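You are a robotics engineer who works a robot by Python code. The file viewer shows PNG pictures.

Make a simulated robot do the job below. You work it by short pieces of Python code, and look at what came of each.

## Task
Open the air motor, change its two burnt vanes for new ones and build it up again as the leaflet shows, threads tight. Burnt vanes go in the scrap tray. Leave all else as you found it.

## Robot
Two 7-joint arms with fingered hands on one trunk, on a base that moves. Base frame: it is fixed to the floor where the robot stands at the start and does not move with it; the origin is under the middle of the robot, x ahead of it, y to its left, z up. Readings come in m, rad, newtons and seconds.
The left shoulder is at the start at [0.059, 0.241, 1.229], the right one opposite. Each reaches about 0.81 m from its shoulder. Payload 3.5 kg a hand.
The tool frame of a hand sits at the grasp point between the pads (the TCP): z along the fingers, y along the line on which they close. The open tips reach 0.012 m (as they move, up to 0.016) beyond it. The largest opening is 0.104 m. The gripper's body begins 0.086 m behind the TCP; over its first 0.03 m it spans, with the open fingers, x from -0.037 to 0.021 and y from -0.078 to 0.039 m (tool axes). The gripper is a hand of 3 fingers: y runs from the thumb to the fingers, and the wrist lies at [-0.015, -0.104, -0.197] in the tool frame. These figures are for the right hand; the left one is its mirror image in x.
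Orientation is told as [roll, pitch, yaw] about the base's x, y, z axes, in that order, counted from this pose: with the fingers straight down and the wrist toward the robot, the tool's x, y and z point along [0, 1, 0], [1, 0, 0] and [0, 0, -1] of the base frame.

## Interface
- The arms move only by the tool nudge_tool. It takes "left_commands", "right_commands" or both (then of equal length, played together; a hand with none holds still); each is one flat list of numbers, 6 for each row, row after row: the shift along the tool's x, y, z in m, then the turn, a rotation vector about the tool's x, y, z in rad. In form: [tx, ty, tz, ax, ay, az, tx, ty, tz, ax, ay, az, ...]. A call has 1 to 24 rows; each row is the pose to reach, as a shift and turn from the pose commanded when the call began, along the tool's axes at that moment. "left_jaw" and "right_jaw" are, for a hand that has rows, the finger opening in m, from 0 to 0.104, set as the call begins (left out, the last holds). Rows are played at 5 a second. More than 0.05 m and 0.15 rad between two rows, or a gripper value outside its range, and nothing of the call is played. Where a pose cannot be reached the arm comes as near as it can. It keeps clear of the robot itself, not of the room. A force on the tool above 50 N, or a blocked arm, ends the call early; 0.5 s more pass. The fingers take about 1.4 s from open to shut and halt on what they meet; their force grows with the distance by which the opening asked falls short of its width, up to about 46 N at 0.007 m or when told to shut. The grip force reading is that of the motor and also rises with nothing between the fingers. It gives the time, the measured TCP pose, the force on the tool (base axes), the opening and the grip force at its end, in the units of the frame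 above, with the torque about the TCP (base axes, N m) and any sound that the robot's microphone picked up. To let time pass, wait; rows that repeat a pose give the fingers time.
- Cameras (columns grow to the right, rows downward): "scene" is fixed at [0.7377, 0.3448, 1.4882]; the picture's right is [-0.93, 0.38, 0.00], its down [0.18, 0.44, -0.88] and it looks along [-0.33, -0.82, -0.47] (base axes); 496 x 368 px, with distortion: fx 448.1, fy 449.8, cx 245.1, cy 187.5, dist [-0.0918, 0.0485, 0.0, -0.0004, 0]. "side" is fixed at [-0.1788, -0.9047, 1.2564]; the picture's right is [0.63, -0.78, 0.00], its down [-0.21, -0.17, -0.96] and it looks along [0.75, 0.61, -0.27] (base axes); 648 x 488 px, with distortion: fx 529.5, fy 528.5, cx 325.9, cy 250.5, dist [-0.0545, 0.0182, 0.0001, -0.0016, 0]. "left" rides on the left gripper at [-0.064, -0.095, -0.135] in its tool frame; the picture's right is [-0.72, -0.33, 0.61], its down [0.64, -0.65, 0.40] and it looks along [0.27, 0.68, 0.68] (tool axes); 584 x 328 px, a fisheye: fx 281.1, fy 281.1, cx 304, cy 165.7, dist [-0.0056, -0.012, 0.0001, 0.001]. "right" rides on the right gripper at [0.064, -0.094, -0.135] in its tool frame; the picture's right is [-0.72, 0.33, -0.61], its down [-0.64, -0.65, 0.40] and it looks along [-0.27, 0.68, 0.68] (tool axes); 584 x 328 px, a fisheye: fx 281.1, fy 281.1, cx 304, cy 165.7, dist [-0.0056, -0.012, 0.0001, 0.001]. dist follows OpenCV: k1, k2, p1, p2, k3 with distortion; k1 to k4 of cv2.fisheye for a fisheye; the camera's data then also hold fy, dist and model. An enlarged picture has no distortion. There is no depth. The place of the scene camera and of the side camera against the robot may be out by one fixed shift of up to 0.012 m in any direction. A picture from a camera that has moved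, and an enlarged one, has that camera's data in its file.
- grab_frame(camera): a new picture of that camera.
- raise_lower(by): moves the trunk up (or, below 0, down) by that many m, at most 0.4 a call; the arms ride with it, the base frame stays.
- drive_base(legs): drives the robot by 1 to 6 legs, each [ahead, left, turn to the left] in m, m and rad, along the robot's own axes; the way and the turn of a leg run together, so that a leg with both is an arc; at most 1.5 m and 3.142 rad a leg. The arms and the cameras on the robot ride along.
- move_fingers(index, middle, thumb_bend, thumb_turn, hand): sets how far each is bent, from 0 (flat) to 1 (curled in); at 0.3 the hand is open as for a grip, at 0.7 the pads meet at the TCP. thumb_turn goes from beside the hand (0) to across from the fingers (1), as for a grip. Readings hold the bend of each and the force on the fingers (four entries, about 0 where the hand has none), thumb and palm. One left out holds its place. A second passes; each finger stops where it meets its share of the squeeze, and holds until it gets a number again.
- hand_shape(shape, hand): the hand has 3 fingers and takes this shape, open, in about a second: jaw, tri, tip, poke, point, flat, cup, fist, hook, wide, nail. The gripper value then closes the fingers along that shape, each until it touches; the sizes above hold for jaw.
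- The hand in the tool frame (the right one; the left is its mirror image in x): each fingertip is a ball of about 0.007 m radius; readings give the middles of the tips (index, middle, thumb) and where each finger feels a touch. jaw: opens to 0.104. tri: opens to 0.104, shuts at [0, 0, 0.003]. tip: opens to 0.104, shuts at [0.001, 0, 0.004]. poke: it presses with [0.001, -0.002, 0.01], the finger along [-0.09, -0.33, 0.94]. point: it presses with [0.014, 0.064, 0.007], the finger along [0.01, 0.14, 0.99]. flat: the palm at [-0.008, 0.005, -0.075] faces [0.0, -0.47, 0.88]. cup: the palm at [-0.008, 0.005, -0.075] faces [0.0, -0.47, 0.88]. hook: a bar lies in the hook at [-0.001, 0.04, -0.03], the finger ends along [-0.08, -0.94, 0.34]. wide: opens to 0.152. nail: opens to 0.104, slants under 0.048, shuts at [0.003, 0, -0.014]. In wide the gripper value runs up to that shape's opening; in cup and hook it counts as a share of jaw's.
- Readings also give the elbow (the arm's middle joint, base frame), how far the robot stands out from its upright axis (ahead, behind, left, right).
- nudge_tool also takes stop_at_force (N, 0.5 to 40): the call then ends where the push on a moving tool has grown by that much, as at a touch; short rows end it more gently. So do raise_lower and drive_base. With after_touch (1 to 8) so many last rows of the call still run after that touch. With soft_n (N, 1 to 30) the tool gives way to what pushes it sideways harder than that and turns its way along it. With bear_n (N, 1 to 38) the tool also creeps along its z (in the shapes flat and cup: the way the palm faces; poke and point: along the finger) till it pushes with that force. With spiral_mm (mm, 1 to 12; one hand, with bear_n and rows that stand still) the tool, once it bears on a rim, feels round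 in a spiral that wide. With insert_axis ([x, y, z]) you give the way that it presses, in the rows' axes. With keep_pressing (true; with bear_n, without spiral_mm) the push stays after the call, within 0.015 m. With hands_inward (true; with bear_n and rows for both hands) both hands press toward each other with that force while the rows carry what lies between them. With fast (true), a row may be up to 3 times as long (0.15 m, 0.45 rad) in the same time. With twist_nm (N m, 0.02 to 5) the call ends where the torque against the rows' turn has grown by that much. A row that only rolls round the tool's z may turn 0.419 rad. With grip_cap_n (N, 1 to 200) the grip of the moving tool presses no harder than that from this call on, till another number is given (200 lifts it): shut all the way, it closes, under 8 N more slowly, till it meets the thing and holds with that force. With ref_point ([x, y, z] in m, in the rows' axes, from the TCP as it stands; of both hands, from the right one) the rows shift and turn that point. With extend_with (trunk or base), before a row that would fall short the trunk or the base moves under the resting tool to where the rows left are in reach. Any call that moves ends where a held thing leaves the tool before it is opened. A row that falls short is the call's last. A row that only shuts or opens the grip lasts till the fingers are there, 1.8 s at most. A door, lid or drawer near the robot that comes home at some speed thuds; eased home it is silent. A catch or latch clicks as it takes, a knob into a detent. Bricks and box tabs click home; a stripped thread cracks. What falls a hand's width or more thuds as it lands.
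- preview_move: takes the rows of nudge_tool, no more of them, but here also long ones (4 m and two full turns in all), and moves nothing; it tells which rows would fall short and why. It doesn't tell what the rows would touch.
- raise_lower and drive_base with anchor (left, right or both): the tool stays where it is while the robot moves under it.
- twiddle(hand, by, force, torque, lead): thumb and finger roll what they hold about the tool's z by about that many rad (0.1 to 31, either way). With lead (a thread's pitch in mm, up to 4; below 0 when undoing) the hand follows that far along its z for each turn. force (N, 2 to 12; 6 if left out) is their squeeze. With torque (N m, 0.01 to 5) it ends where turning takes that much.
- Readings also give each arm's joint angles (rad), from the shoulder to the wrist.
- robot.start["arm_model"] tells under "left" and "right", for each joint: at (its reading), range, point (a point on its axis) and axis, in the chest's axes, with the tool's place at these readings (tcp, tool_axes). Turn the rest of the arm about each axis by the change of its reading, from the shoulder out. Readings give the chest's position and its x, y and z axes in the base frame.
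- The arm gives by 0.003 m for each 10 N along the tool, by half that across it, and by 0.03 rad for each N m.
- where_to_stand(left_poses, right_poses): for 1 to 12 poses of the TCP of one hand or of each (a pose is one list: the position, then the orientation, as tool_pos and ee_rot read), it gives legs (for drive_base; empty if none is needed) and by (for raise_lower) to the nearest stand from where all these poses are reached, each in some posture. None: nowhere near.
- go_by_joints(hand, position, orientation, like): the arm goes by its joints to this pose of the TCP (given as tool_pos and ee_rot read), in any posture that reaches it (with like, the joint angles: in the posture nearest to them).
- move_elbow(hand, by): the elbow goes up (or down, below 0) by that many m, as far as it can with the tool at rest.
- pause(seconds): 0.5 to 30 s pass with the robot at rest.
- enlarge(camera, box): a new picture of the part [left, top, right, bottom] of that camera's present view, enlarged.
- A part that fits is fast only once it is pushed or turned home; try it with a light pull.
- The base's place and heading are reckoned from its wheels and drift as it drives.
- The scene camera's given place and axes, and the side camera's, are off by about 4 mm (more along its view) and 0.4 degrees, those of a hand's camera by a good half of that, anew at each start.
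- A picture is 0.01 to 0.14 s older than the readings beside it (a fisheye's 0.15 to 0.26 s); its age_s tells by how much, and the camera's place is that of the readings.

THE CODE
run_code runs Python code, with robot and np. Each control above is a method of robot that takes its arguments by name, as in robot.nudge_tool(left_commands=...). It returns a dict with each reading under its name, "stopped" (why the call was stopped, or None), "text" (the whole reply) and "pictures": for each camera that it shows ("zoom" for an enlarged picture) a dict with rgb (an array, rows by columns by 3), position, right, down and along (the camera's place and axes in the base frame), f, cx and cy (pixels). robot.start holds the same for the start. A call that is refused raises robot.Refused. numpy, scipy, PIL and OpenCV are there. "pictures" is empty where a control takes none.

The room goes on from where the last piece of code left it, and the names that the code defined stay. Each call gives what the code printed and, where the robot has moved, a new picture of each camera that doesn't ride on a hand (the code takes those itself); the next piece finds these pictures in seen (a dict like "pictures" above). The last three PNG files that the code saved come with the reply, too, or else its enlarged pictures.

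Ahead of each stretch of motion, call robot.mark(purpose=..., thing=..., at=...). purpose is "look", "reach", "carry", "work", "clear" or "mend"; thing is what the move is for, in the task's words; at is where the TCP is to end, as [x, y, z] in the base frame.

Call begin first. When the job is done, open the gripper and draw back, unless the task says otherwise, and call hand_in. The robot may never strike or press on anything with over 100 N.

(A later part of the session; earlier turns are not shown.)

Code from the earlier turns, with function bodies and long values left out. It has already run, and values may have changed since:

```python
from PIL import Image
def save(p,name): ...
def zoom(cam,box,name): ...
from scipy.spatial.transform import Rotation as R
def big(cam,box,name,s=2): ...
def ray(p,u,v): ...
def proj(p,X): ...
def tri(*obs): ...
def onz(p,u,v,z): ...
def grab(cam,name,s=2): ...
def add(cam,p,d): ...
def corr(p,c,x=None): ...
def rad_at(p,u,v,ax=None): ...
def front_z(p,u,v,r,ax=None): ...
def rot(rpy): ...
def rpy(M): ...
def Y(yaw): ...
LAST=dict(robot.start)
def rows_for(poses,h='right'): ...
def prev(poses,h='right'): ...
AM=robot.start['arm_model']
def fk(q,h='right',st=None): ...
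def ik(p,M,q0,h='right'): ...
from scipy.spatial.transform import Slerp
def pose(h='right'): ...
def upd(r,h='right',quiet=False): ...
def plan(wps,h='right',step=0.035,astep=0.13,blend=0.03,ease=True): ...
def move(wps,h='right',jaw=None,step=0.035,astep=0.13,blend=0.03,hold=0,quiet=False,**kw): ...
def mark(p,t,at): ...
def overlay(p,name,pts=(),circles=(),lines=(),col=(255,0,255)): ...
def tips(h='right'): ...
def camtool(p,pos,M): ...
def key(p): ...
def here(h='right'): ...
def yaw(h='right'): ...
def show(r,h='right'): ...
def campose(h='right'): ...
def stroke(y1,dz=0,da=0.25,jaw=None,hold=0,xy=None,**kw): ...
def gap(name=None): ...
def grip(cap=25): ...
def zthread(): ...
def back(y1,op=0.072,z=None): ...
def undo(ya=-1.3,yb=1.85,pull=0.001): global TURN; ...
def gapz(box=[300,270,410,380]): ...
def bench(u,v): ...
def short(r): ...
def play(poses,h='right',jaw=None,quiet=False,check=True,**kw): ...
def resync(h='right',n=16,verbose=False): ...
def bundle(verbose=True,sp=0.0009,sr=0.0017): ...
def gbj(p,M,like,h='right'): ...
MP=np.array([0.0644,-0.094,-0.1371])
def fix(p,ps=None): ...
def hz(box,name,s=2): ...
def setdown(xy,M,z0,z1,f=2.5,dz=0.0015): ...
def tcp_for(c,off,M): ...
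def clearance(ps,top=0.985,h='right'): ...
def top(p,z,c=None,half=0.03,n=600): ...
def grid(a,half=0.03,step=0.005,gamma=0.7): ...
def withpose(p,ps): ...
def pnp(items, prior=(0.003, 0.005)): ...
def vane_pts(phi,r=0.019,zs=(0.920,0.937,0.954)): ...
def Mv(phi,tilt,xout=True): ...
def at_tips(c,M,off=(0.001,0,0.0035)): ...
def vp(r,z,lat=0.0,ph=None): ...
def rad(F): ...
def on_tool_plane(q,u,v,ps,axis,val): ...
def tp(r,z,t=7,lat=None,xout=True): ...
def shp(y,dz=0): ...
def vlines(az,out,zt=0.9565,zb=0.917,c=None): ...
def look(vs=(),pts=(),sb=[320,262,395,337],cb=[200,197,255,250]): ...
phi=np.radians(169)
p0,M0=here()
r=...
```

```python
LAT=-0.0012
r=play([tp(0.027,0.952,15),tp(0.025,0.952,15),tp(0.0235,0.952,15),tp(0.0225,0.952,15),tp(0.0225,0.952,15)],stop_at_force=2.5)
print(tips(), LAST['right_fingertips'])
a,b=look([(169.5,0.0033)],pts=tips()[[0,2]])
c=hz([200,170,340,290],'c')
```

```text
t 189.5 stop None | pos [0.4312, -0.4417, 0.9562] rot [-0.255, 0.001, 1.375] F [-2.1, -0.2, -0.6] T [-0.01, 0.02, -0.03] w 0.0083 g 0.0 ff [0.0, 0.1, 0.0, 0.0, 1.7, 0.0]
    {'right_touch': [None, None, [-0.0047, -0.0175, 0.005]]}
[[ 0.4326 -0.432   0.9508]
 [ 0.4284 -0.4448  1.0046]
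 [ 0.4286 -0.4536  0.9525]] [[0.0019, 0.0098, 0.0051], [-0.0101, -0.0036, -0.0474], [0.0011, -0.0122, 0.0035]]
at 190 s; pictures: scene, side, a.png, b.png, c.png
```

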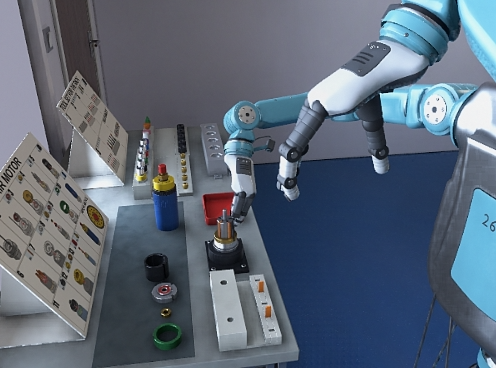

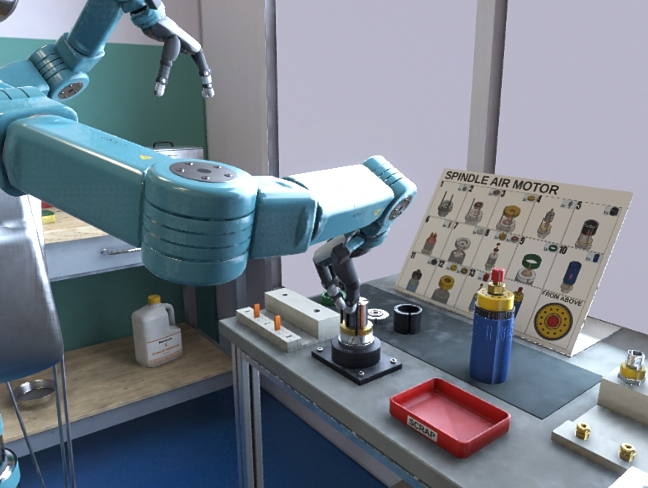

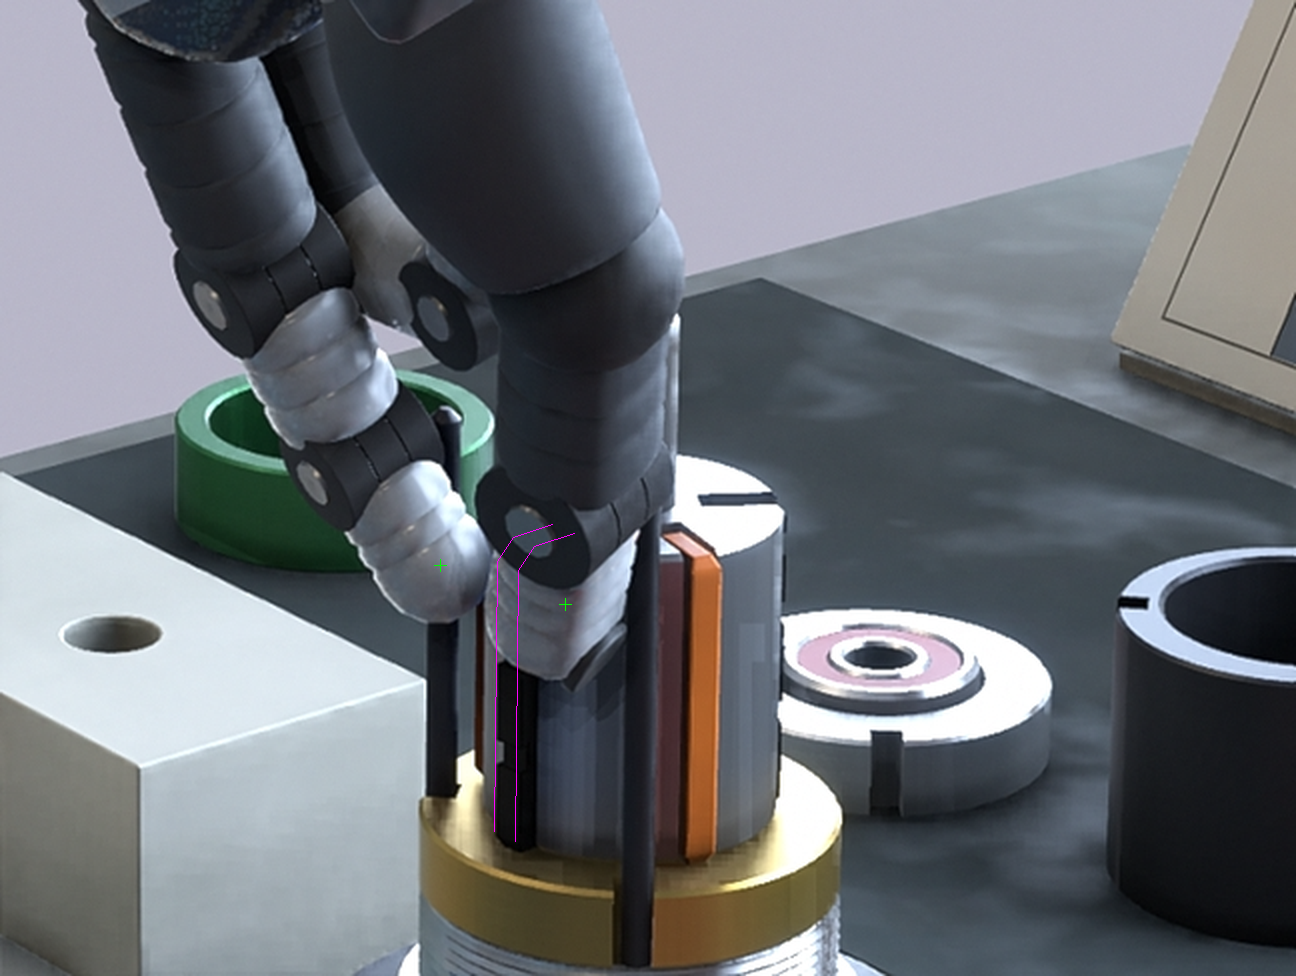

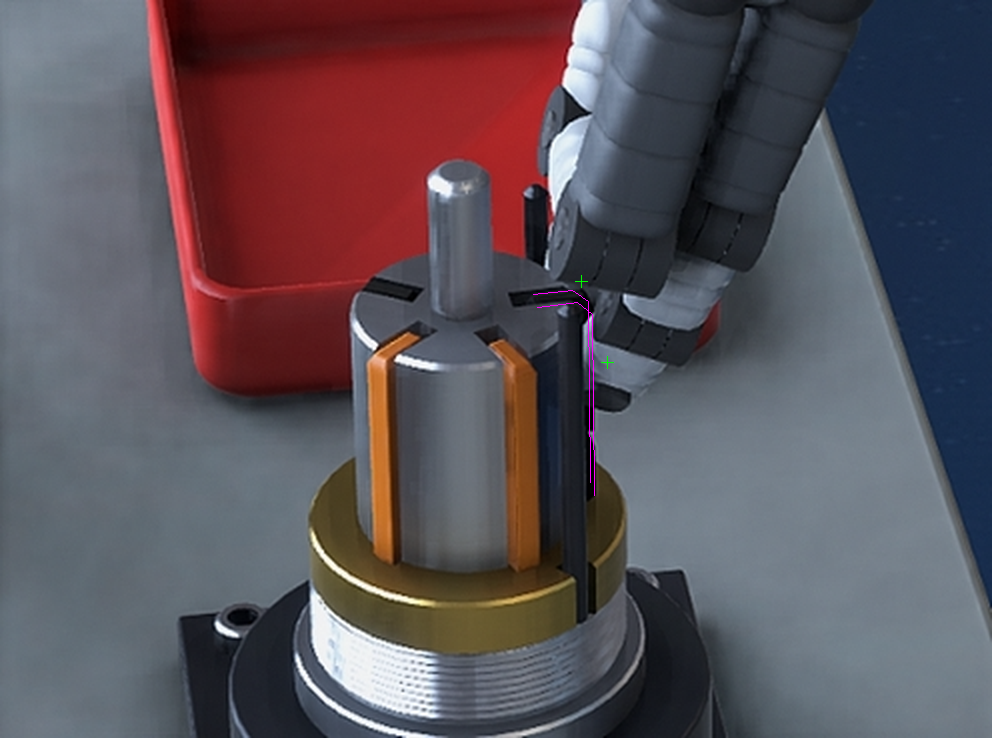

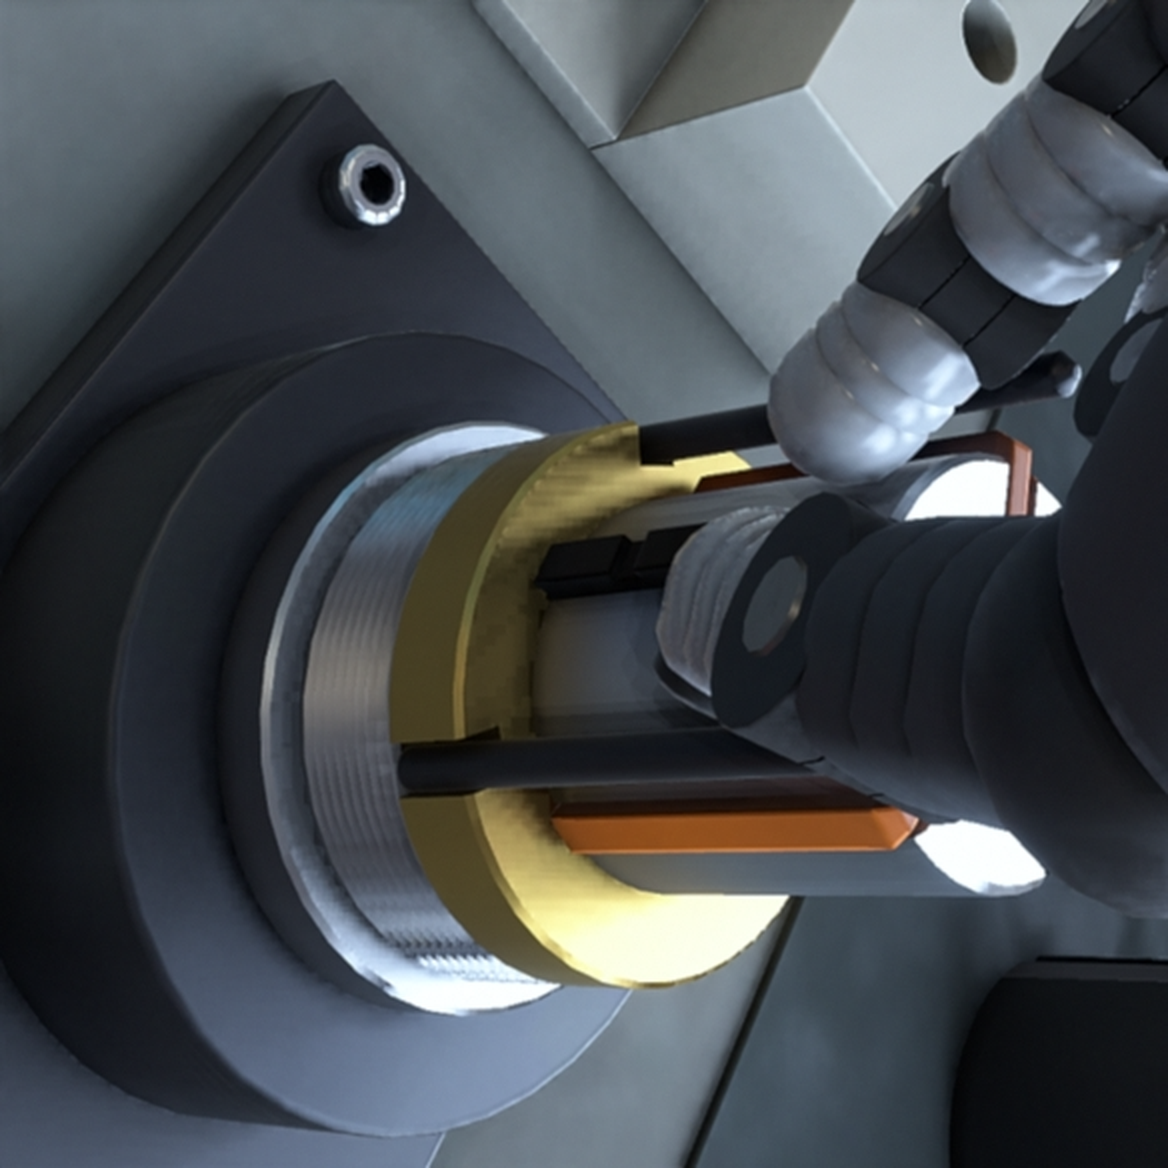

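```python
r=play([here(),here(),here()],jaw=0.0,grip_cap_n=4)
print(tips(), LAST['right_fingertips'])
a,b=look([(169.5,0.0033)],pts=tips()[[0,2]])
c=hz([200,170,340,290],'c')
```

```text
t 190.8 stop None | pos [0.4313, -0.442, 0.956] rot [-0.256, 0.002, 1.376] F [-1.39, -0.18, 0.13] T [0.0, 0.03, -0.04] w 0.0 g 2.9 ff [0.0, 0.1, 0.1, 0.0, 0.0, 0.0]
[[ 0.4314 -0.439   0.9506]
 [ 0.4266 -0.4439  1.009 ]
 [ 0.4298 -0.4487  0.9524]] [[0.0018, 0.003, 0.0051], [-0.0093, -0.0029, -0.0523], [0.0011, -0.0069, 0.0034]]
at 191 s; pictures: scene, side, a.png, b.png, c.png
```

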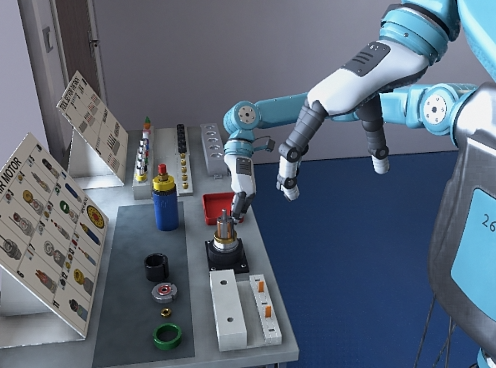

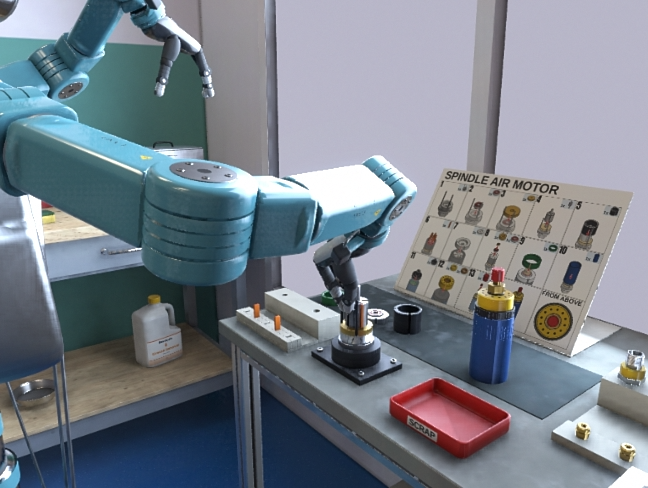

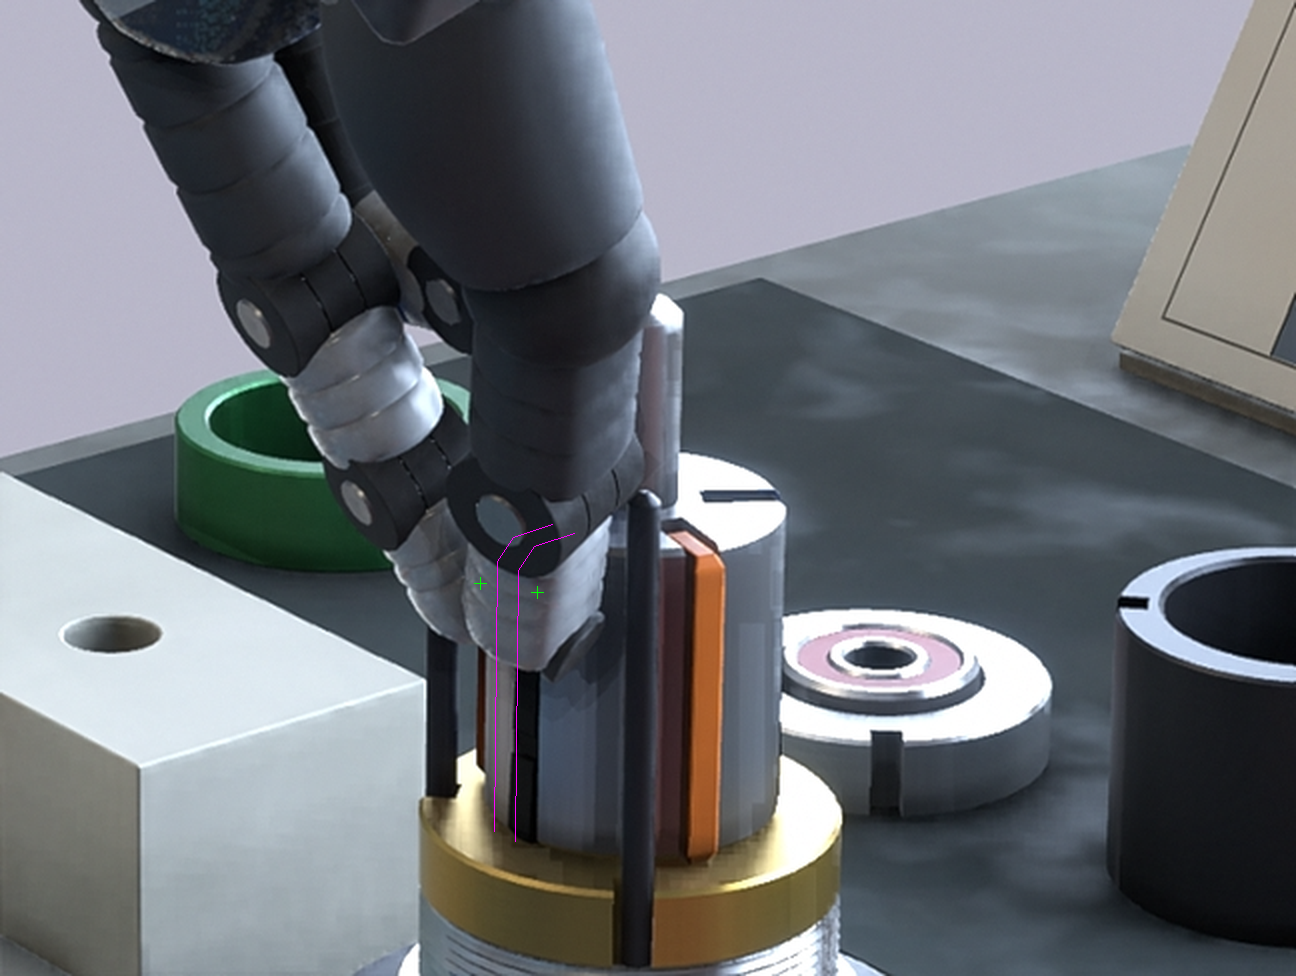

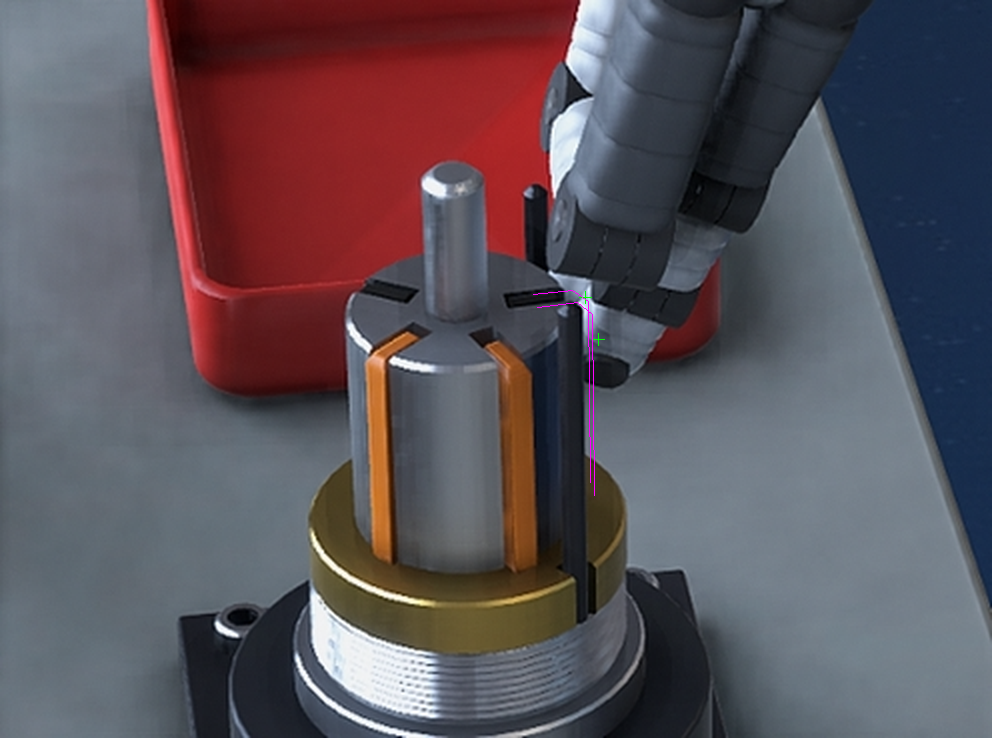

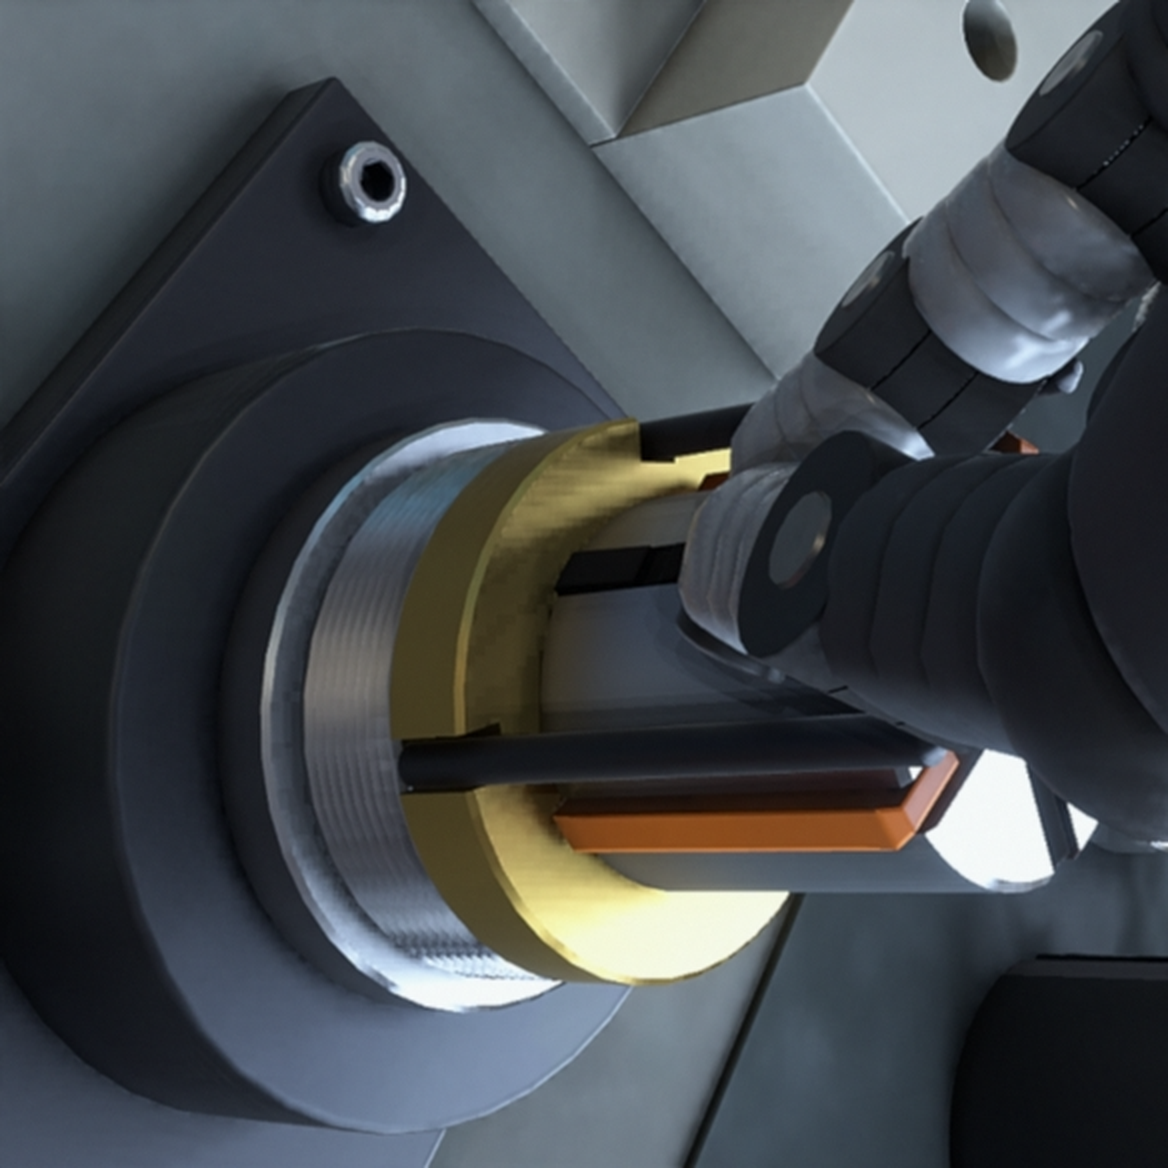

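```python
am=robot.start['arm_model']['right']
print(am if not isinstance(am,dict) else {k:(v if k!='joints' else [j['range'] for j in v]) for k,v in am.items()})
q=np.array(LAST['right_joint angles']); print(q)
for ph in (169,):
  q=np.array(LAST['right_joint angles'])
  for t in range(15,96,10):
    M=Mv(np.radians(ph),np.radians(t)); p=at_tips(vp(0.05,0.95,0,np.radians(ph)),M,(0.003,0,-0.014))
    q,e=ik(p,M,q); J=fk(q)[2]
    print(ph,t,np.round(q,2),np.round(e,4),'elbow',np.round(J[3],3),'wrist',np.round(J[5],3))
M=Mv(phi,np.radians(90)); p=at_tips(vp(0.03,0.947),M,(0.003,0,-0.014))
print(prev([tp(0.045,0.955,15),(at_tips(vp(0.05,0.95),Mv(phi,np.radians(50))),Mv(phi,np.radians(50))),(p,M)])['text'])
```

```text
{'at': [0.75608, 2.14798, -0.0857, 2.32146, 1.96995, -1.13377, 0.63513], 'range': [[-1.15192, 2.96706], [-0.40143, 2.56563], [-2.56563, 2.56563], [0.03491, 2.51327], [-2.86234, 2.86234], [-2.00713, 2.00713], [-3.00197, 3.00197]], 'point': [[0.02, -0.1735, 0.0], [0.02, -0.2405, 0.0], [-0.0139, -0.3163, 0.0359], [-0.0707, -0.4946, 0.1379], [0.0098, -0.4653, 0.1756], [0.1653, -0.3635, 0.2117], [0.203, -0.3635, 0.1716]], 'axis': [[0.0, -1.0, 0.0], [-0.7276, 0.0, -0.686], [-0.3743, -0.838, 0.397], [-0.5105, 0.5436, 0.6662], [0.8214, 0.5375, 0.1908], [0.4328, -0.8052, 0.4053], [0.6842, 0.0006, -0.7293]], 'slides': [False, False, False, False, False, False, False], 'tcp': [0.2904, -0.3482, 0.0268], 'tool_axes': [[-0.0002, 1.0, 0.0007], [0.9942, 0.0001, 0.1076], [0.1076, 0.0007, -0.9942]]}
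[ 0.22   1.347 -0.136  1.63   1.943 -1.192 -1.496]
169 15 [ 0.08  1.56 -0.28  1.7   2.2  -0.93 -1.65] 0.0023 elbow [ 0.087 -0.542  1.215] wrist [ 0.354 -0.534  1.132]
169 25 [ 0.26  1.72 -0.64  1.81  2.48 -0.62 -1.97] 0.002 elbow [ 0.078 -0.541  1.258] wrist [ 0.323 -0.528  1.124]
169 35 [ 0.49  1.76 -0.95  1.9   2.7  -0.44 -2.31] 0.002 elbow [ 0.062 -0.541  1.265] wrist [ 0.294 -0.523  1.111]
169 45 [ 1.01  1.77 -1.48  1.95  2.86 -0.33 -2.65] 0.0042 elbow [ 0.037 -0.542  1.248] wrist [ 0.268 -0.518  1.093]
169 55 [ 1.73  1.84 -2.16  1.98  2.86 -0.3  -2.87] 0.0037 elbow [ 0.003 -0.538  1.208] wrist [ 0.246 -0.513  1.07 ]
169 65 [ 2.16  2.   -2.52  1.98  2.75 -0.33 -3.  ] 0.0014 elbow [-0.029 -0.521  1.155] wrist [ 0.227 -0.51   1.044]
169 75 [ 2.33  2.21 -2.57  1.98  2.54 -0.44 -3.  ] 1.2434 elbow [-0.059 -0.492  1.107] wrist [ 0.21  -0.511  1.03 ]
169 85 [ 2.65  2.57 -2.57  1.89  2.2  -0.74 -2.99] 0.5474 elbow [-0.059 -0.418  1.011] wrist [ 0.205 -0.51   0.99 ]
169 95 [ 2.67  2.57 -2.57  1.91  2.18 -0.72 -3.  ] 3.3318 elbow [-0.055 -0.418  1.009] wrist [ 0.21  -0.507  0.997]
every row is in reach
right fingertips at the last pose, as now bent (base frame): [[0.441, -0.442, 0.948], [0.385, -0.437, 0.959], [0.438, -0.451, 0.949]]
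at 191 s; pictures: scene, side
```

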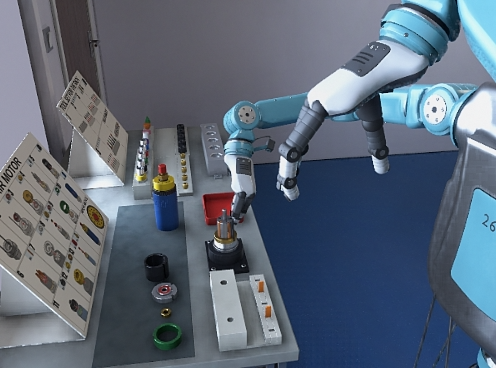

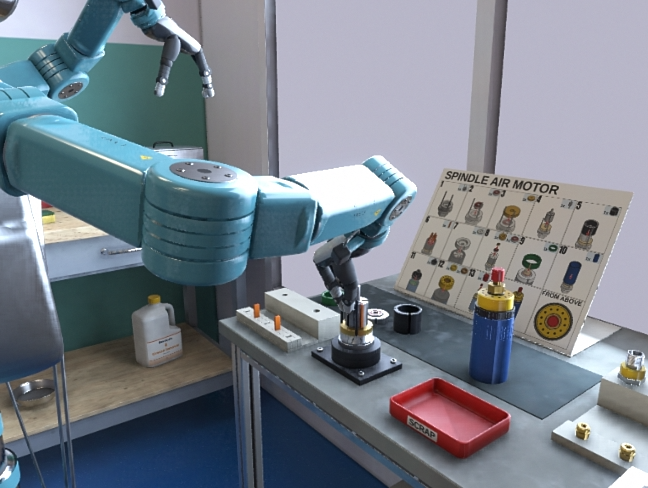

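```python
rng=np.random.default_rng(0); rg=np.array(AM['right']['range'])
for ph in (169,200,240,265,280,314):
    M=Mv(np.radians(ph),np.radians(90),False); p=at_tips(vp(0.02,0.947,0,np.radians(ph)),M,(0.003,0,-0.014))
    S=[]
    for i in range(10):
        q,e=ik(p,M,rg[:,0]+(rg[:,1]-rg[:,0])*rng.uniform(0.15,0.85,7))
        if e<0.02: S.append((np.min(np.minimum(q-rg[:,0],rg[:,1]-q)),q))
    S.sort(key=lambda x:-x[0])
    for m,q in S[:3]:
        J=fk(q)[2]; print(ph,round(m,2),np.round(q,2),'elbow',np.round(J[3],3),'wrist',np.round(J[5],3))
    if not S: print(ph,'none')
M=Mv(phi,np.radians(90),False); p=at_tips(vp(0.05,0.947),M,(0.003,0,-0.014))
print(rpy(M))
print(prev([tp(0.05,0.96,15),(vp(0.06,0.97),Mv(phi,np.radians(35))@R.from_rotvec([0,0,np.pi/2]).as_matrix()),(p,M)])['text'])
```

```text
169 0.56 [-0.18  0.58 -0.23  1.96  2.01  1.23  0.07] elbow [ 0.013 -0.4    0.973] wrist [ 0.272 -0.306  0.929]
169 0.19 [ 0.53  1.09 -1.32  1.96 -0.69 -1.82 -2.63] elbow [ 0.132 -0.495  1.08 ] wrist [ 0.272 -0.306  0.929]
169 0.16 [ 0.62  1.1  -1.43  1.96  2.49  1.85  0.55] elbow [ 0.142 -0.496  1.087] wrist [ 0.272 -0.306  0.929]
200 0.61 [-0.29  1.22 -0.47  1.9  -1.18 -1.04 -2.38] elbow [ 0.038 -0.519  1.111] wrist [ 0.225 -0.419  0.929]
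200 0.61 [-0.45  0.69  0.11  1.9   1.75  0.48  0.53] elbow [-0.04  -0.435  1.017] wrist [ 0.225 -0.419  0.929]
200 0.61 [ 0.91  1.37 -1.9   1.9   2.13  1.36  0.94] elbow [ 0.114 -0.531  1.16 ] wrist [ 0.225 -0.419  0.929]
240 1.03 [ 0.31  1.37 -1.09  1.35  0.96  0.98  1.92] elbow [ 0.089 -0.531  1.147] wrist [ 0.26  -0.571  0.929]
240 0.76 [-0.24  1.13 -0.17  1.35  0.38  0.78  2.24] elbow [ 0.04  -0.511  1.091] wrist [ 0.26  -0.571  0.929]
240 0.66 [ 0.19  0.27  0.93  1.35  1.65 -1.35  0.05] elbow [ 0.099 -0.342  0.944] wrist [ 0.26  -0.571  0.929]
265 0.53 [ 0.84  1.1  -1.55  0.65  0.51  1.48  2.41] elbow [ 0.168 -0.495  1.105] wrist [ 0.33  -0.641  0.929]
265 0.43 [ 0.41  0.76  0.21  0.65  2.23 -1.57 -0.29] elbow [ 0.149 -0.453  1.031] wrist [ 0.33  -0.641  0.929]
265 0.37 [ 0.48  1.   -0.59  0.65 -0.16  1.44  2.63] elbow [ 0.145 -0.485  1.07 ] wrist [ 0.33  -0.641  0.929]
280 none
314 none
[ 1.5708  0.     -1.7628]
every row is in reach
right fingertips at the last pose, as now bent (base frame): [[0.42, -0.444, 0.946], [0.366, -0.427, 0.935], [0.421, -0.434, 0.945]]
at 191 s; pictures: scene, side
```

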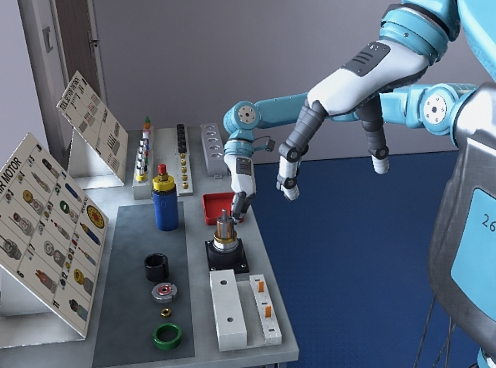

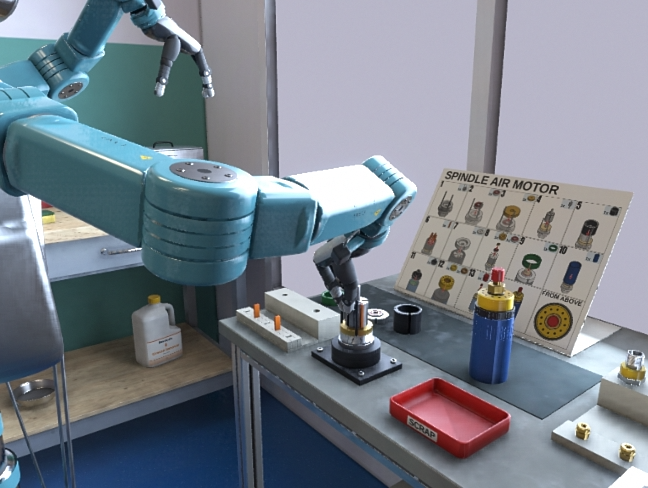

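```python
NO=(0.003,0,-0.014)
def hp(r,z,lat=0.0,t=90,off=NO):
    M=Mv(phi,np.radians(t),False); return (at_tips(vp(r,z,lat),M,off),M)
mark('mend','burnt vane 1 (pinch it with the nails)',hp(0.024,0.947)[0])
wps=[tp(0.045,0.957,15),(vp(0.055,0.968),Mv(phi,np.radians(35))@R.from_rotvec([0,0,np.pi/2]).as_matrix()),hp(0.06,0.949)]
ps=plan(wps,astep=0.145,blend=0.01); print(len(ps))
q=np.array(LAST['right_joint angles'])
for p,M in ps[::3]+[ps[-1]]:
    q,e=ik(p,M,q); J=fk(q)[2]; print(np.round(p,3),np.round(q,2),round(e,3),np.round(J[3],2),np.round(J[5],2),np.round(p+M@MP,2))
```

```text
25
[ 0.41  -0.438  0.96 ] [-0.05  1.3   0.19  1.72  1.89 -1.24 -1.45] 0.001 [ 0.07 -0.53  1.15] [ 0.35 -0.53  1.15] [ 0.3  -0.51  1.08]
[ 0.406 -0.437  0.962] [-0.31  1.    0.58  1.9   1.67 -1.13 -1.14] 0.001 [ 0.02 -0.5   1.08] [ 0.29 -0.53  1.13] [ 0.26 -0.48  1.05]
[ 0.403 -0.437  0.965] [-0.4   0.74  0.7   2.09  1.41 -0.95 -0.79] 0.001 [-0.02 -0.46  1.03] [ 0.24 -0.5   1.11] [ 0.24 -0.43  1.04]
[ 0.4   -0.437  0.966] [-0.35  0.42  0.7   2.27  0.99 -0.88 -0.42] 0.001 [-0.04 -0.38  0.98] [ 0.21 -0.45  1.08] [ 0.24 -0.38  1.03]
[ 0.399 -0.437  0.965] [-0.26  0.1   0.7   2.34  0.69 -0.81 -0.19] 0.001 [-0.03 -0.29  0.94] [ 0.2  -0.41  1.05] [ 0.26 -0.34  1.02]
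[ 0.401 -0.437  0.961] [-0.26 -0.09  0.7   2.28  0.77 -0.54 -0.06] 0.0 [-0.03 -0.23  0.94] [ 0.19 -0.39  1.01] [ 0.27 -0.33  1.01]
[ 0.403 -0.438  0.956] [-0.23 -0.25  0.68  2.19  0.84 -0.3   0.07] 0.0 [-0.02 -0.18  0.94] [ 0.19 -0.36  0.97] [ 0.27 -0.33  1.01]
[ 0.405 -0.438  0.95 ] [-0.16 -0.4   0.66  2.12  0.81 -0.09  0.31] 0.003 [ 0.   -0.14  0.95] [ 0.21 -0.33  0.94] [ 0.28 -0.32  1.01]
[ 0.407 -0.438  0.946] [-0.17 -0.4   0.53  2.06  1.59  0.2  -0.21] 0.007 [ 0.01 -0.14  0.95] [ 0.23 -0.3   0.93] [ 0.29 -0.32  1.01]
[ 0.407 -0.438  0.946] [-0.19 -0.36  0.49  2.06  1.61  0.25 -0.2 ] 0.0 [-0.   -0.15  0.95] [ 0.23 -0.3   0.93] [ 0.29 -0.32  1.01]
at 191 s; pictures: none, as the robot has not moved
```

```python
ps=plan(wps,astep=0.148,blend=0.01)
if len(ps)>24:
    r=play(ps[:12]); r=play(ps[12:])
else: r=play(ps)
print(LAST['right_joint angles'],LAST['right_elbow'])
r=upd(robot.hand_shape(shape='nail',hand='right')); print(r['right_fingertips'])
a,b=look([(169.5,0.0)])
```

```text
t 193.8 stop None | pos [0.4015, -0.4374, 0.9652] rot [0.002, -0.607, -0.185] F [-0.1, -0.2, -0.3] T [0.02, -0.02, 0.0] w 0.0 g 4.5 ff [0.1, 0.1, 0.0, 0.1, 0.1, 0.0]
t 198.6 stop None | pos [0.4069, -0.4387, 0.9458] rot [1.56, -0.012, -1.757] F [0.2, 0.1, 0.8] T [-0.03, 0.0, 0.06] w 0.0 g 3.4 ff [0.1, 0.1, 0.1, 0.1, 0.0, 0.0]
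[-0.311, -0.059, 0.246, 2.059, -1.419, -0.59, 2.998] [-0.0387, -0.2306, 0.9413]
t 199.5 stop None | pos [0.4072, -0.4385, 0.9462] rot [1.56, -0.012, -1.757] F [0.0, -0.7, 0.4] T [-0.02, 0.01, 0.01] w 0.0946 g 0.2 ff [0.0, 0.0, 0.0, 0.0, 0.0, 0.1]
[[-0.0004, 0.0538, 0.0039], [-0.0086, -0.0035, -0.0476], [-0.0005, -0.056, 0.0037]]
at 200 s; pictures: scene, side, a.png, b.png
```

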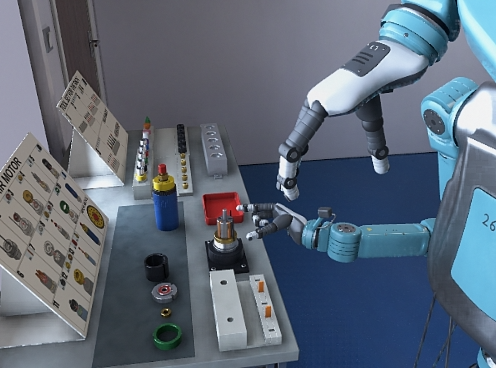

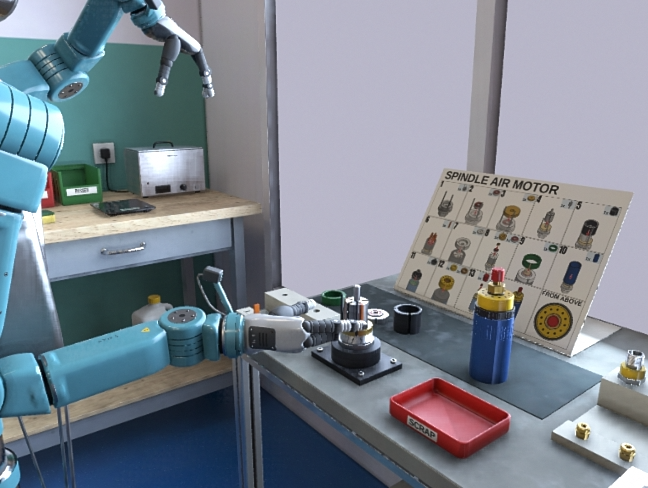

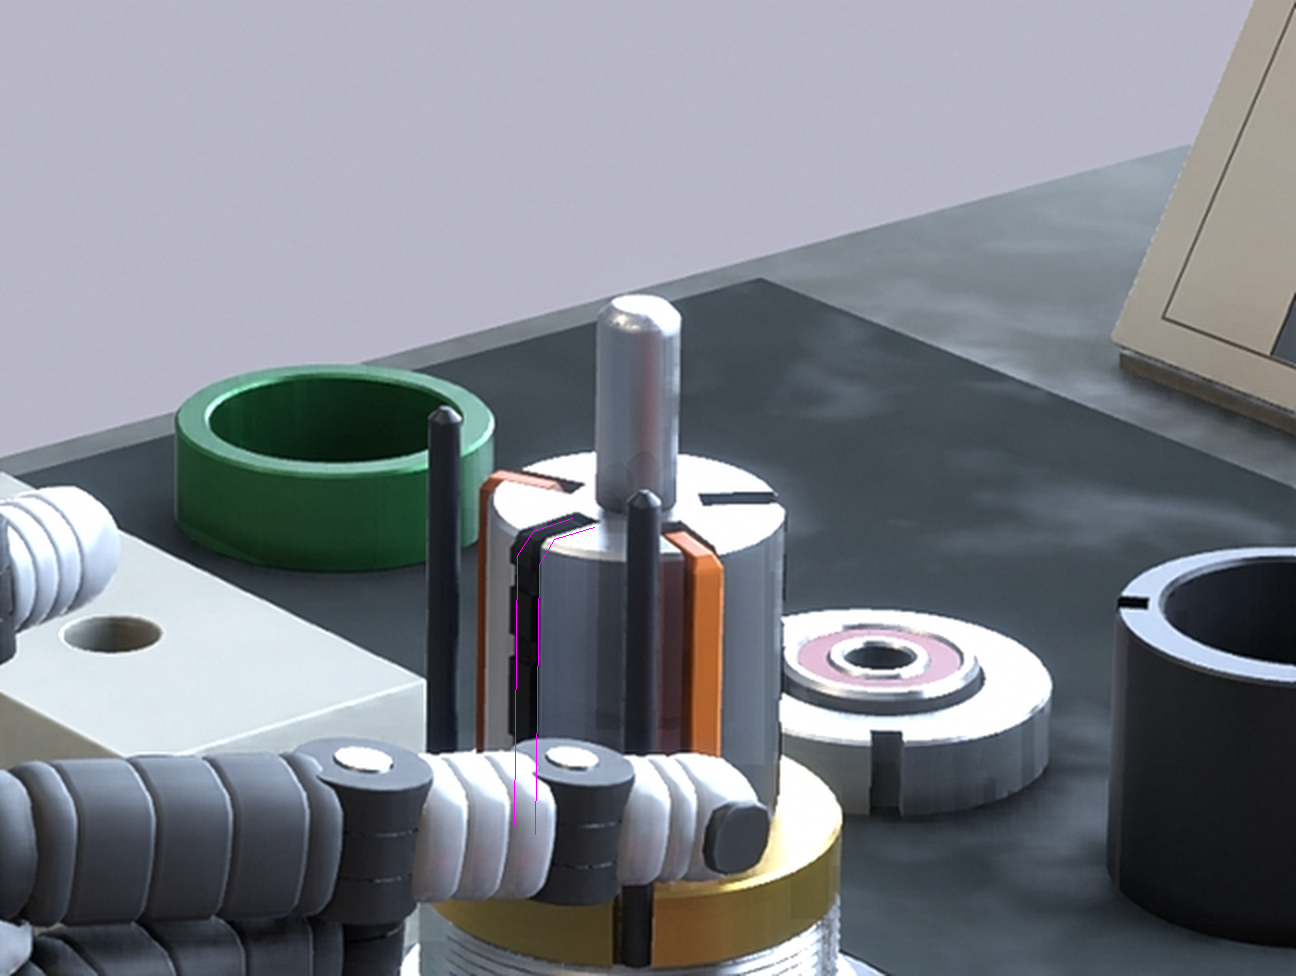

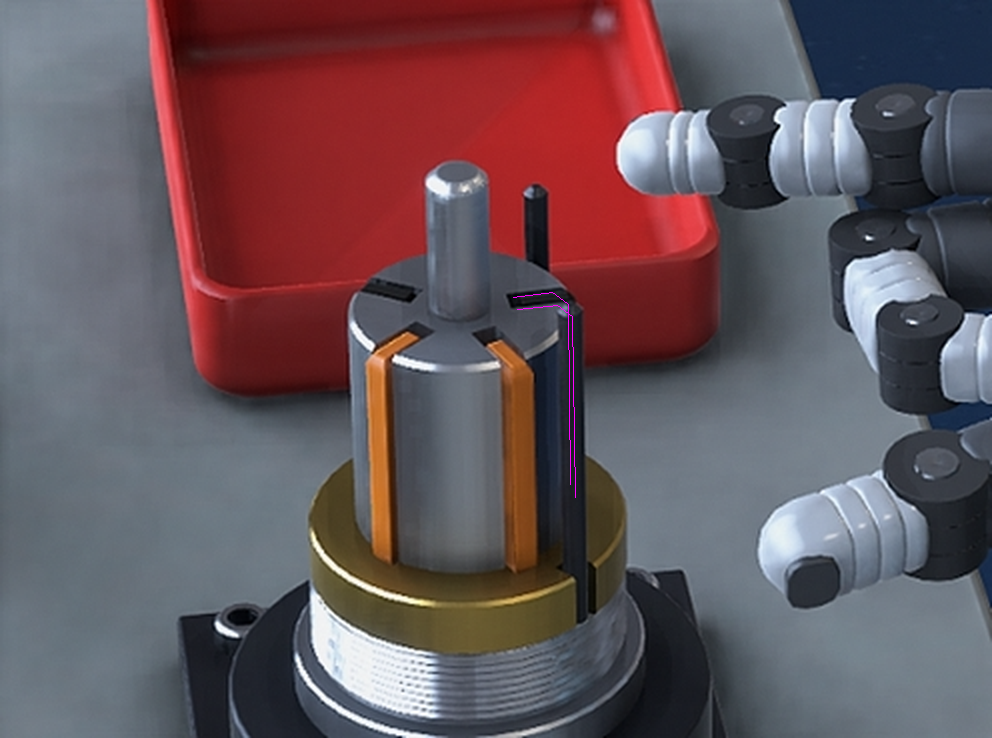

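```python
mark('reach','burnt vane 1',hp(0.024,0.947)[0])
r=play([hp(x,0.947) for x in (0.059,0.057,0.055,0.052,0.048,0.044,0.040,0.037,0.037)],jaw=0.012,grip_cap_n=20)
print(LAST['right_fingertips'],LAST['right_joint angles'],tips())
a,b=look([(169.5,0.001)],pts=tips()[[0,2]])
c=hz([220,170,340,290],'c')
```

```text
t 201.5 stop None | pos [0.4061, -0.438, 0.9445] rot [1.56, -0.012, -1.757] F [0.3, 0.2, -0.3] T [0.01, 0.0, 0.0] w 0.0567 g 0.1 ff [0.1, 0.1, 0.0, 0.0, 0.0, 0.0]
    {'right hand out of reach, approached as far as the arm can': "row 2 (row 2: the arm would meet the robot's body; short by 0.003 m and 0.0 rad)"}
   cmd (array([ 0.4047, -0.4385,  0.9475]), array([ 1.5483, -0.0192, -1.7669]))
[[-0.0013, 0.035, -0.0042], [-0.0093, -0.0039, -0.0468], [0.0016, -0.0343, -0.0077]] [-0.305, -0.077, 0.258, 2.056, -1.429, -0.572, 3.0] [[ 0.3955 -0.4716  0.9437]
 [ 0.3607 -0.4256  0.9357]
 [ 0.4049 -0.4029  0.9458]]
at 202 s; pictures: scene, side, a.png, b.png, c.png
```

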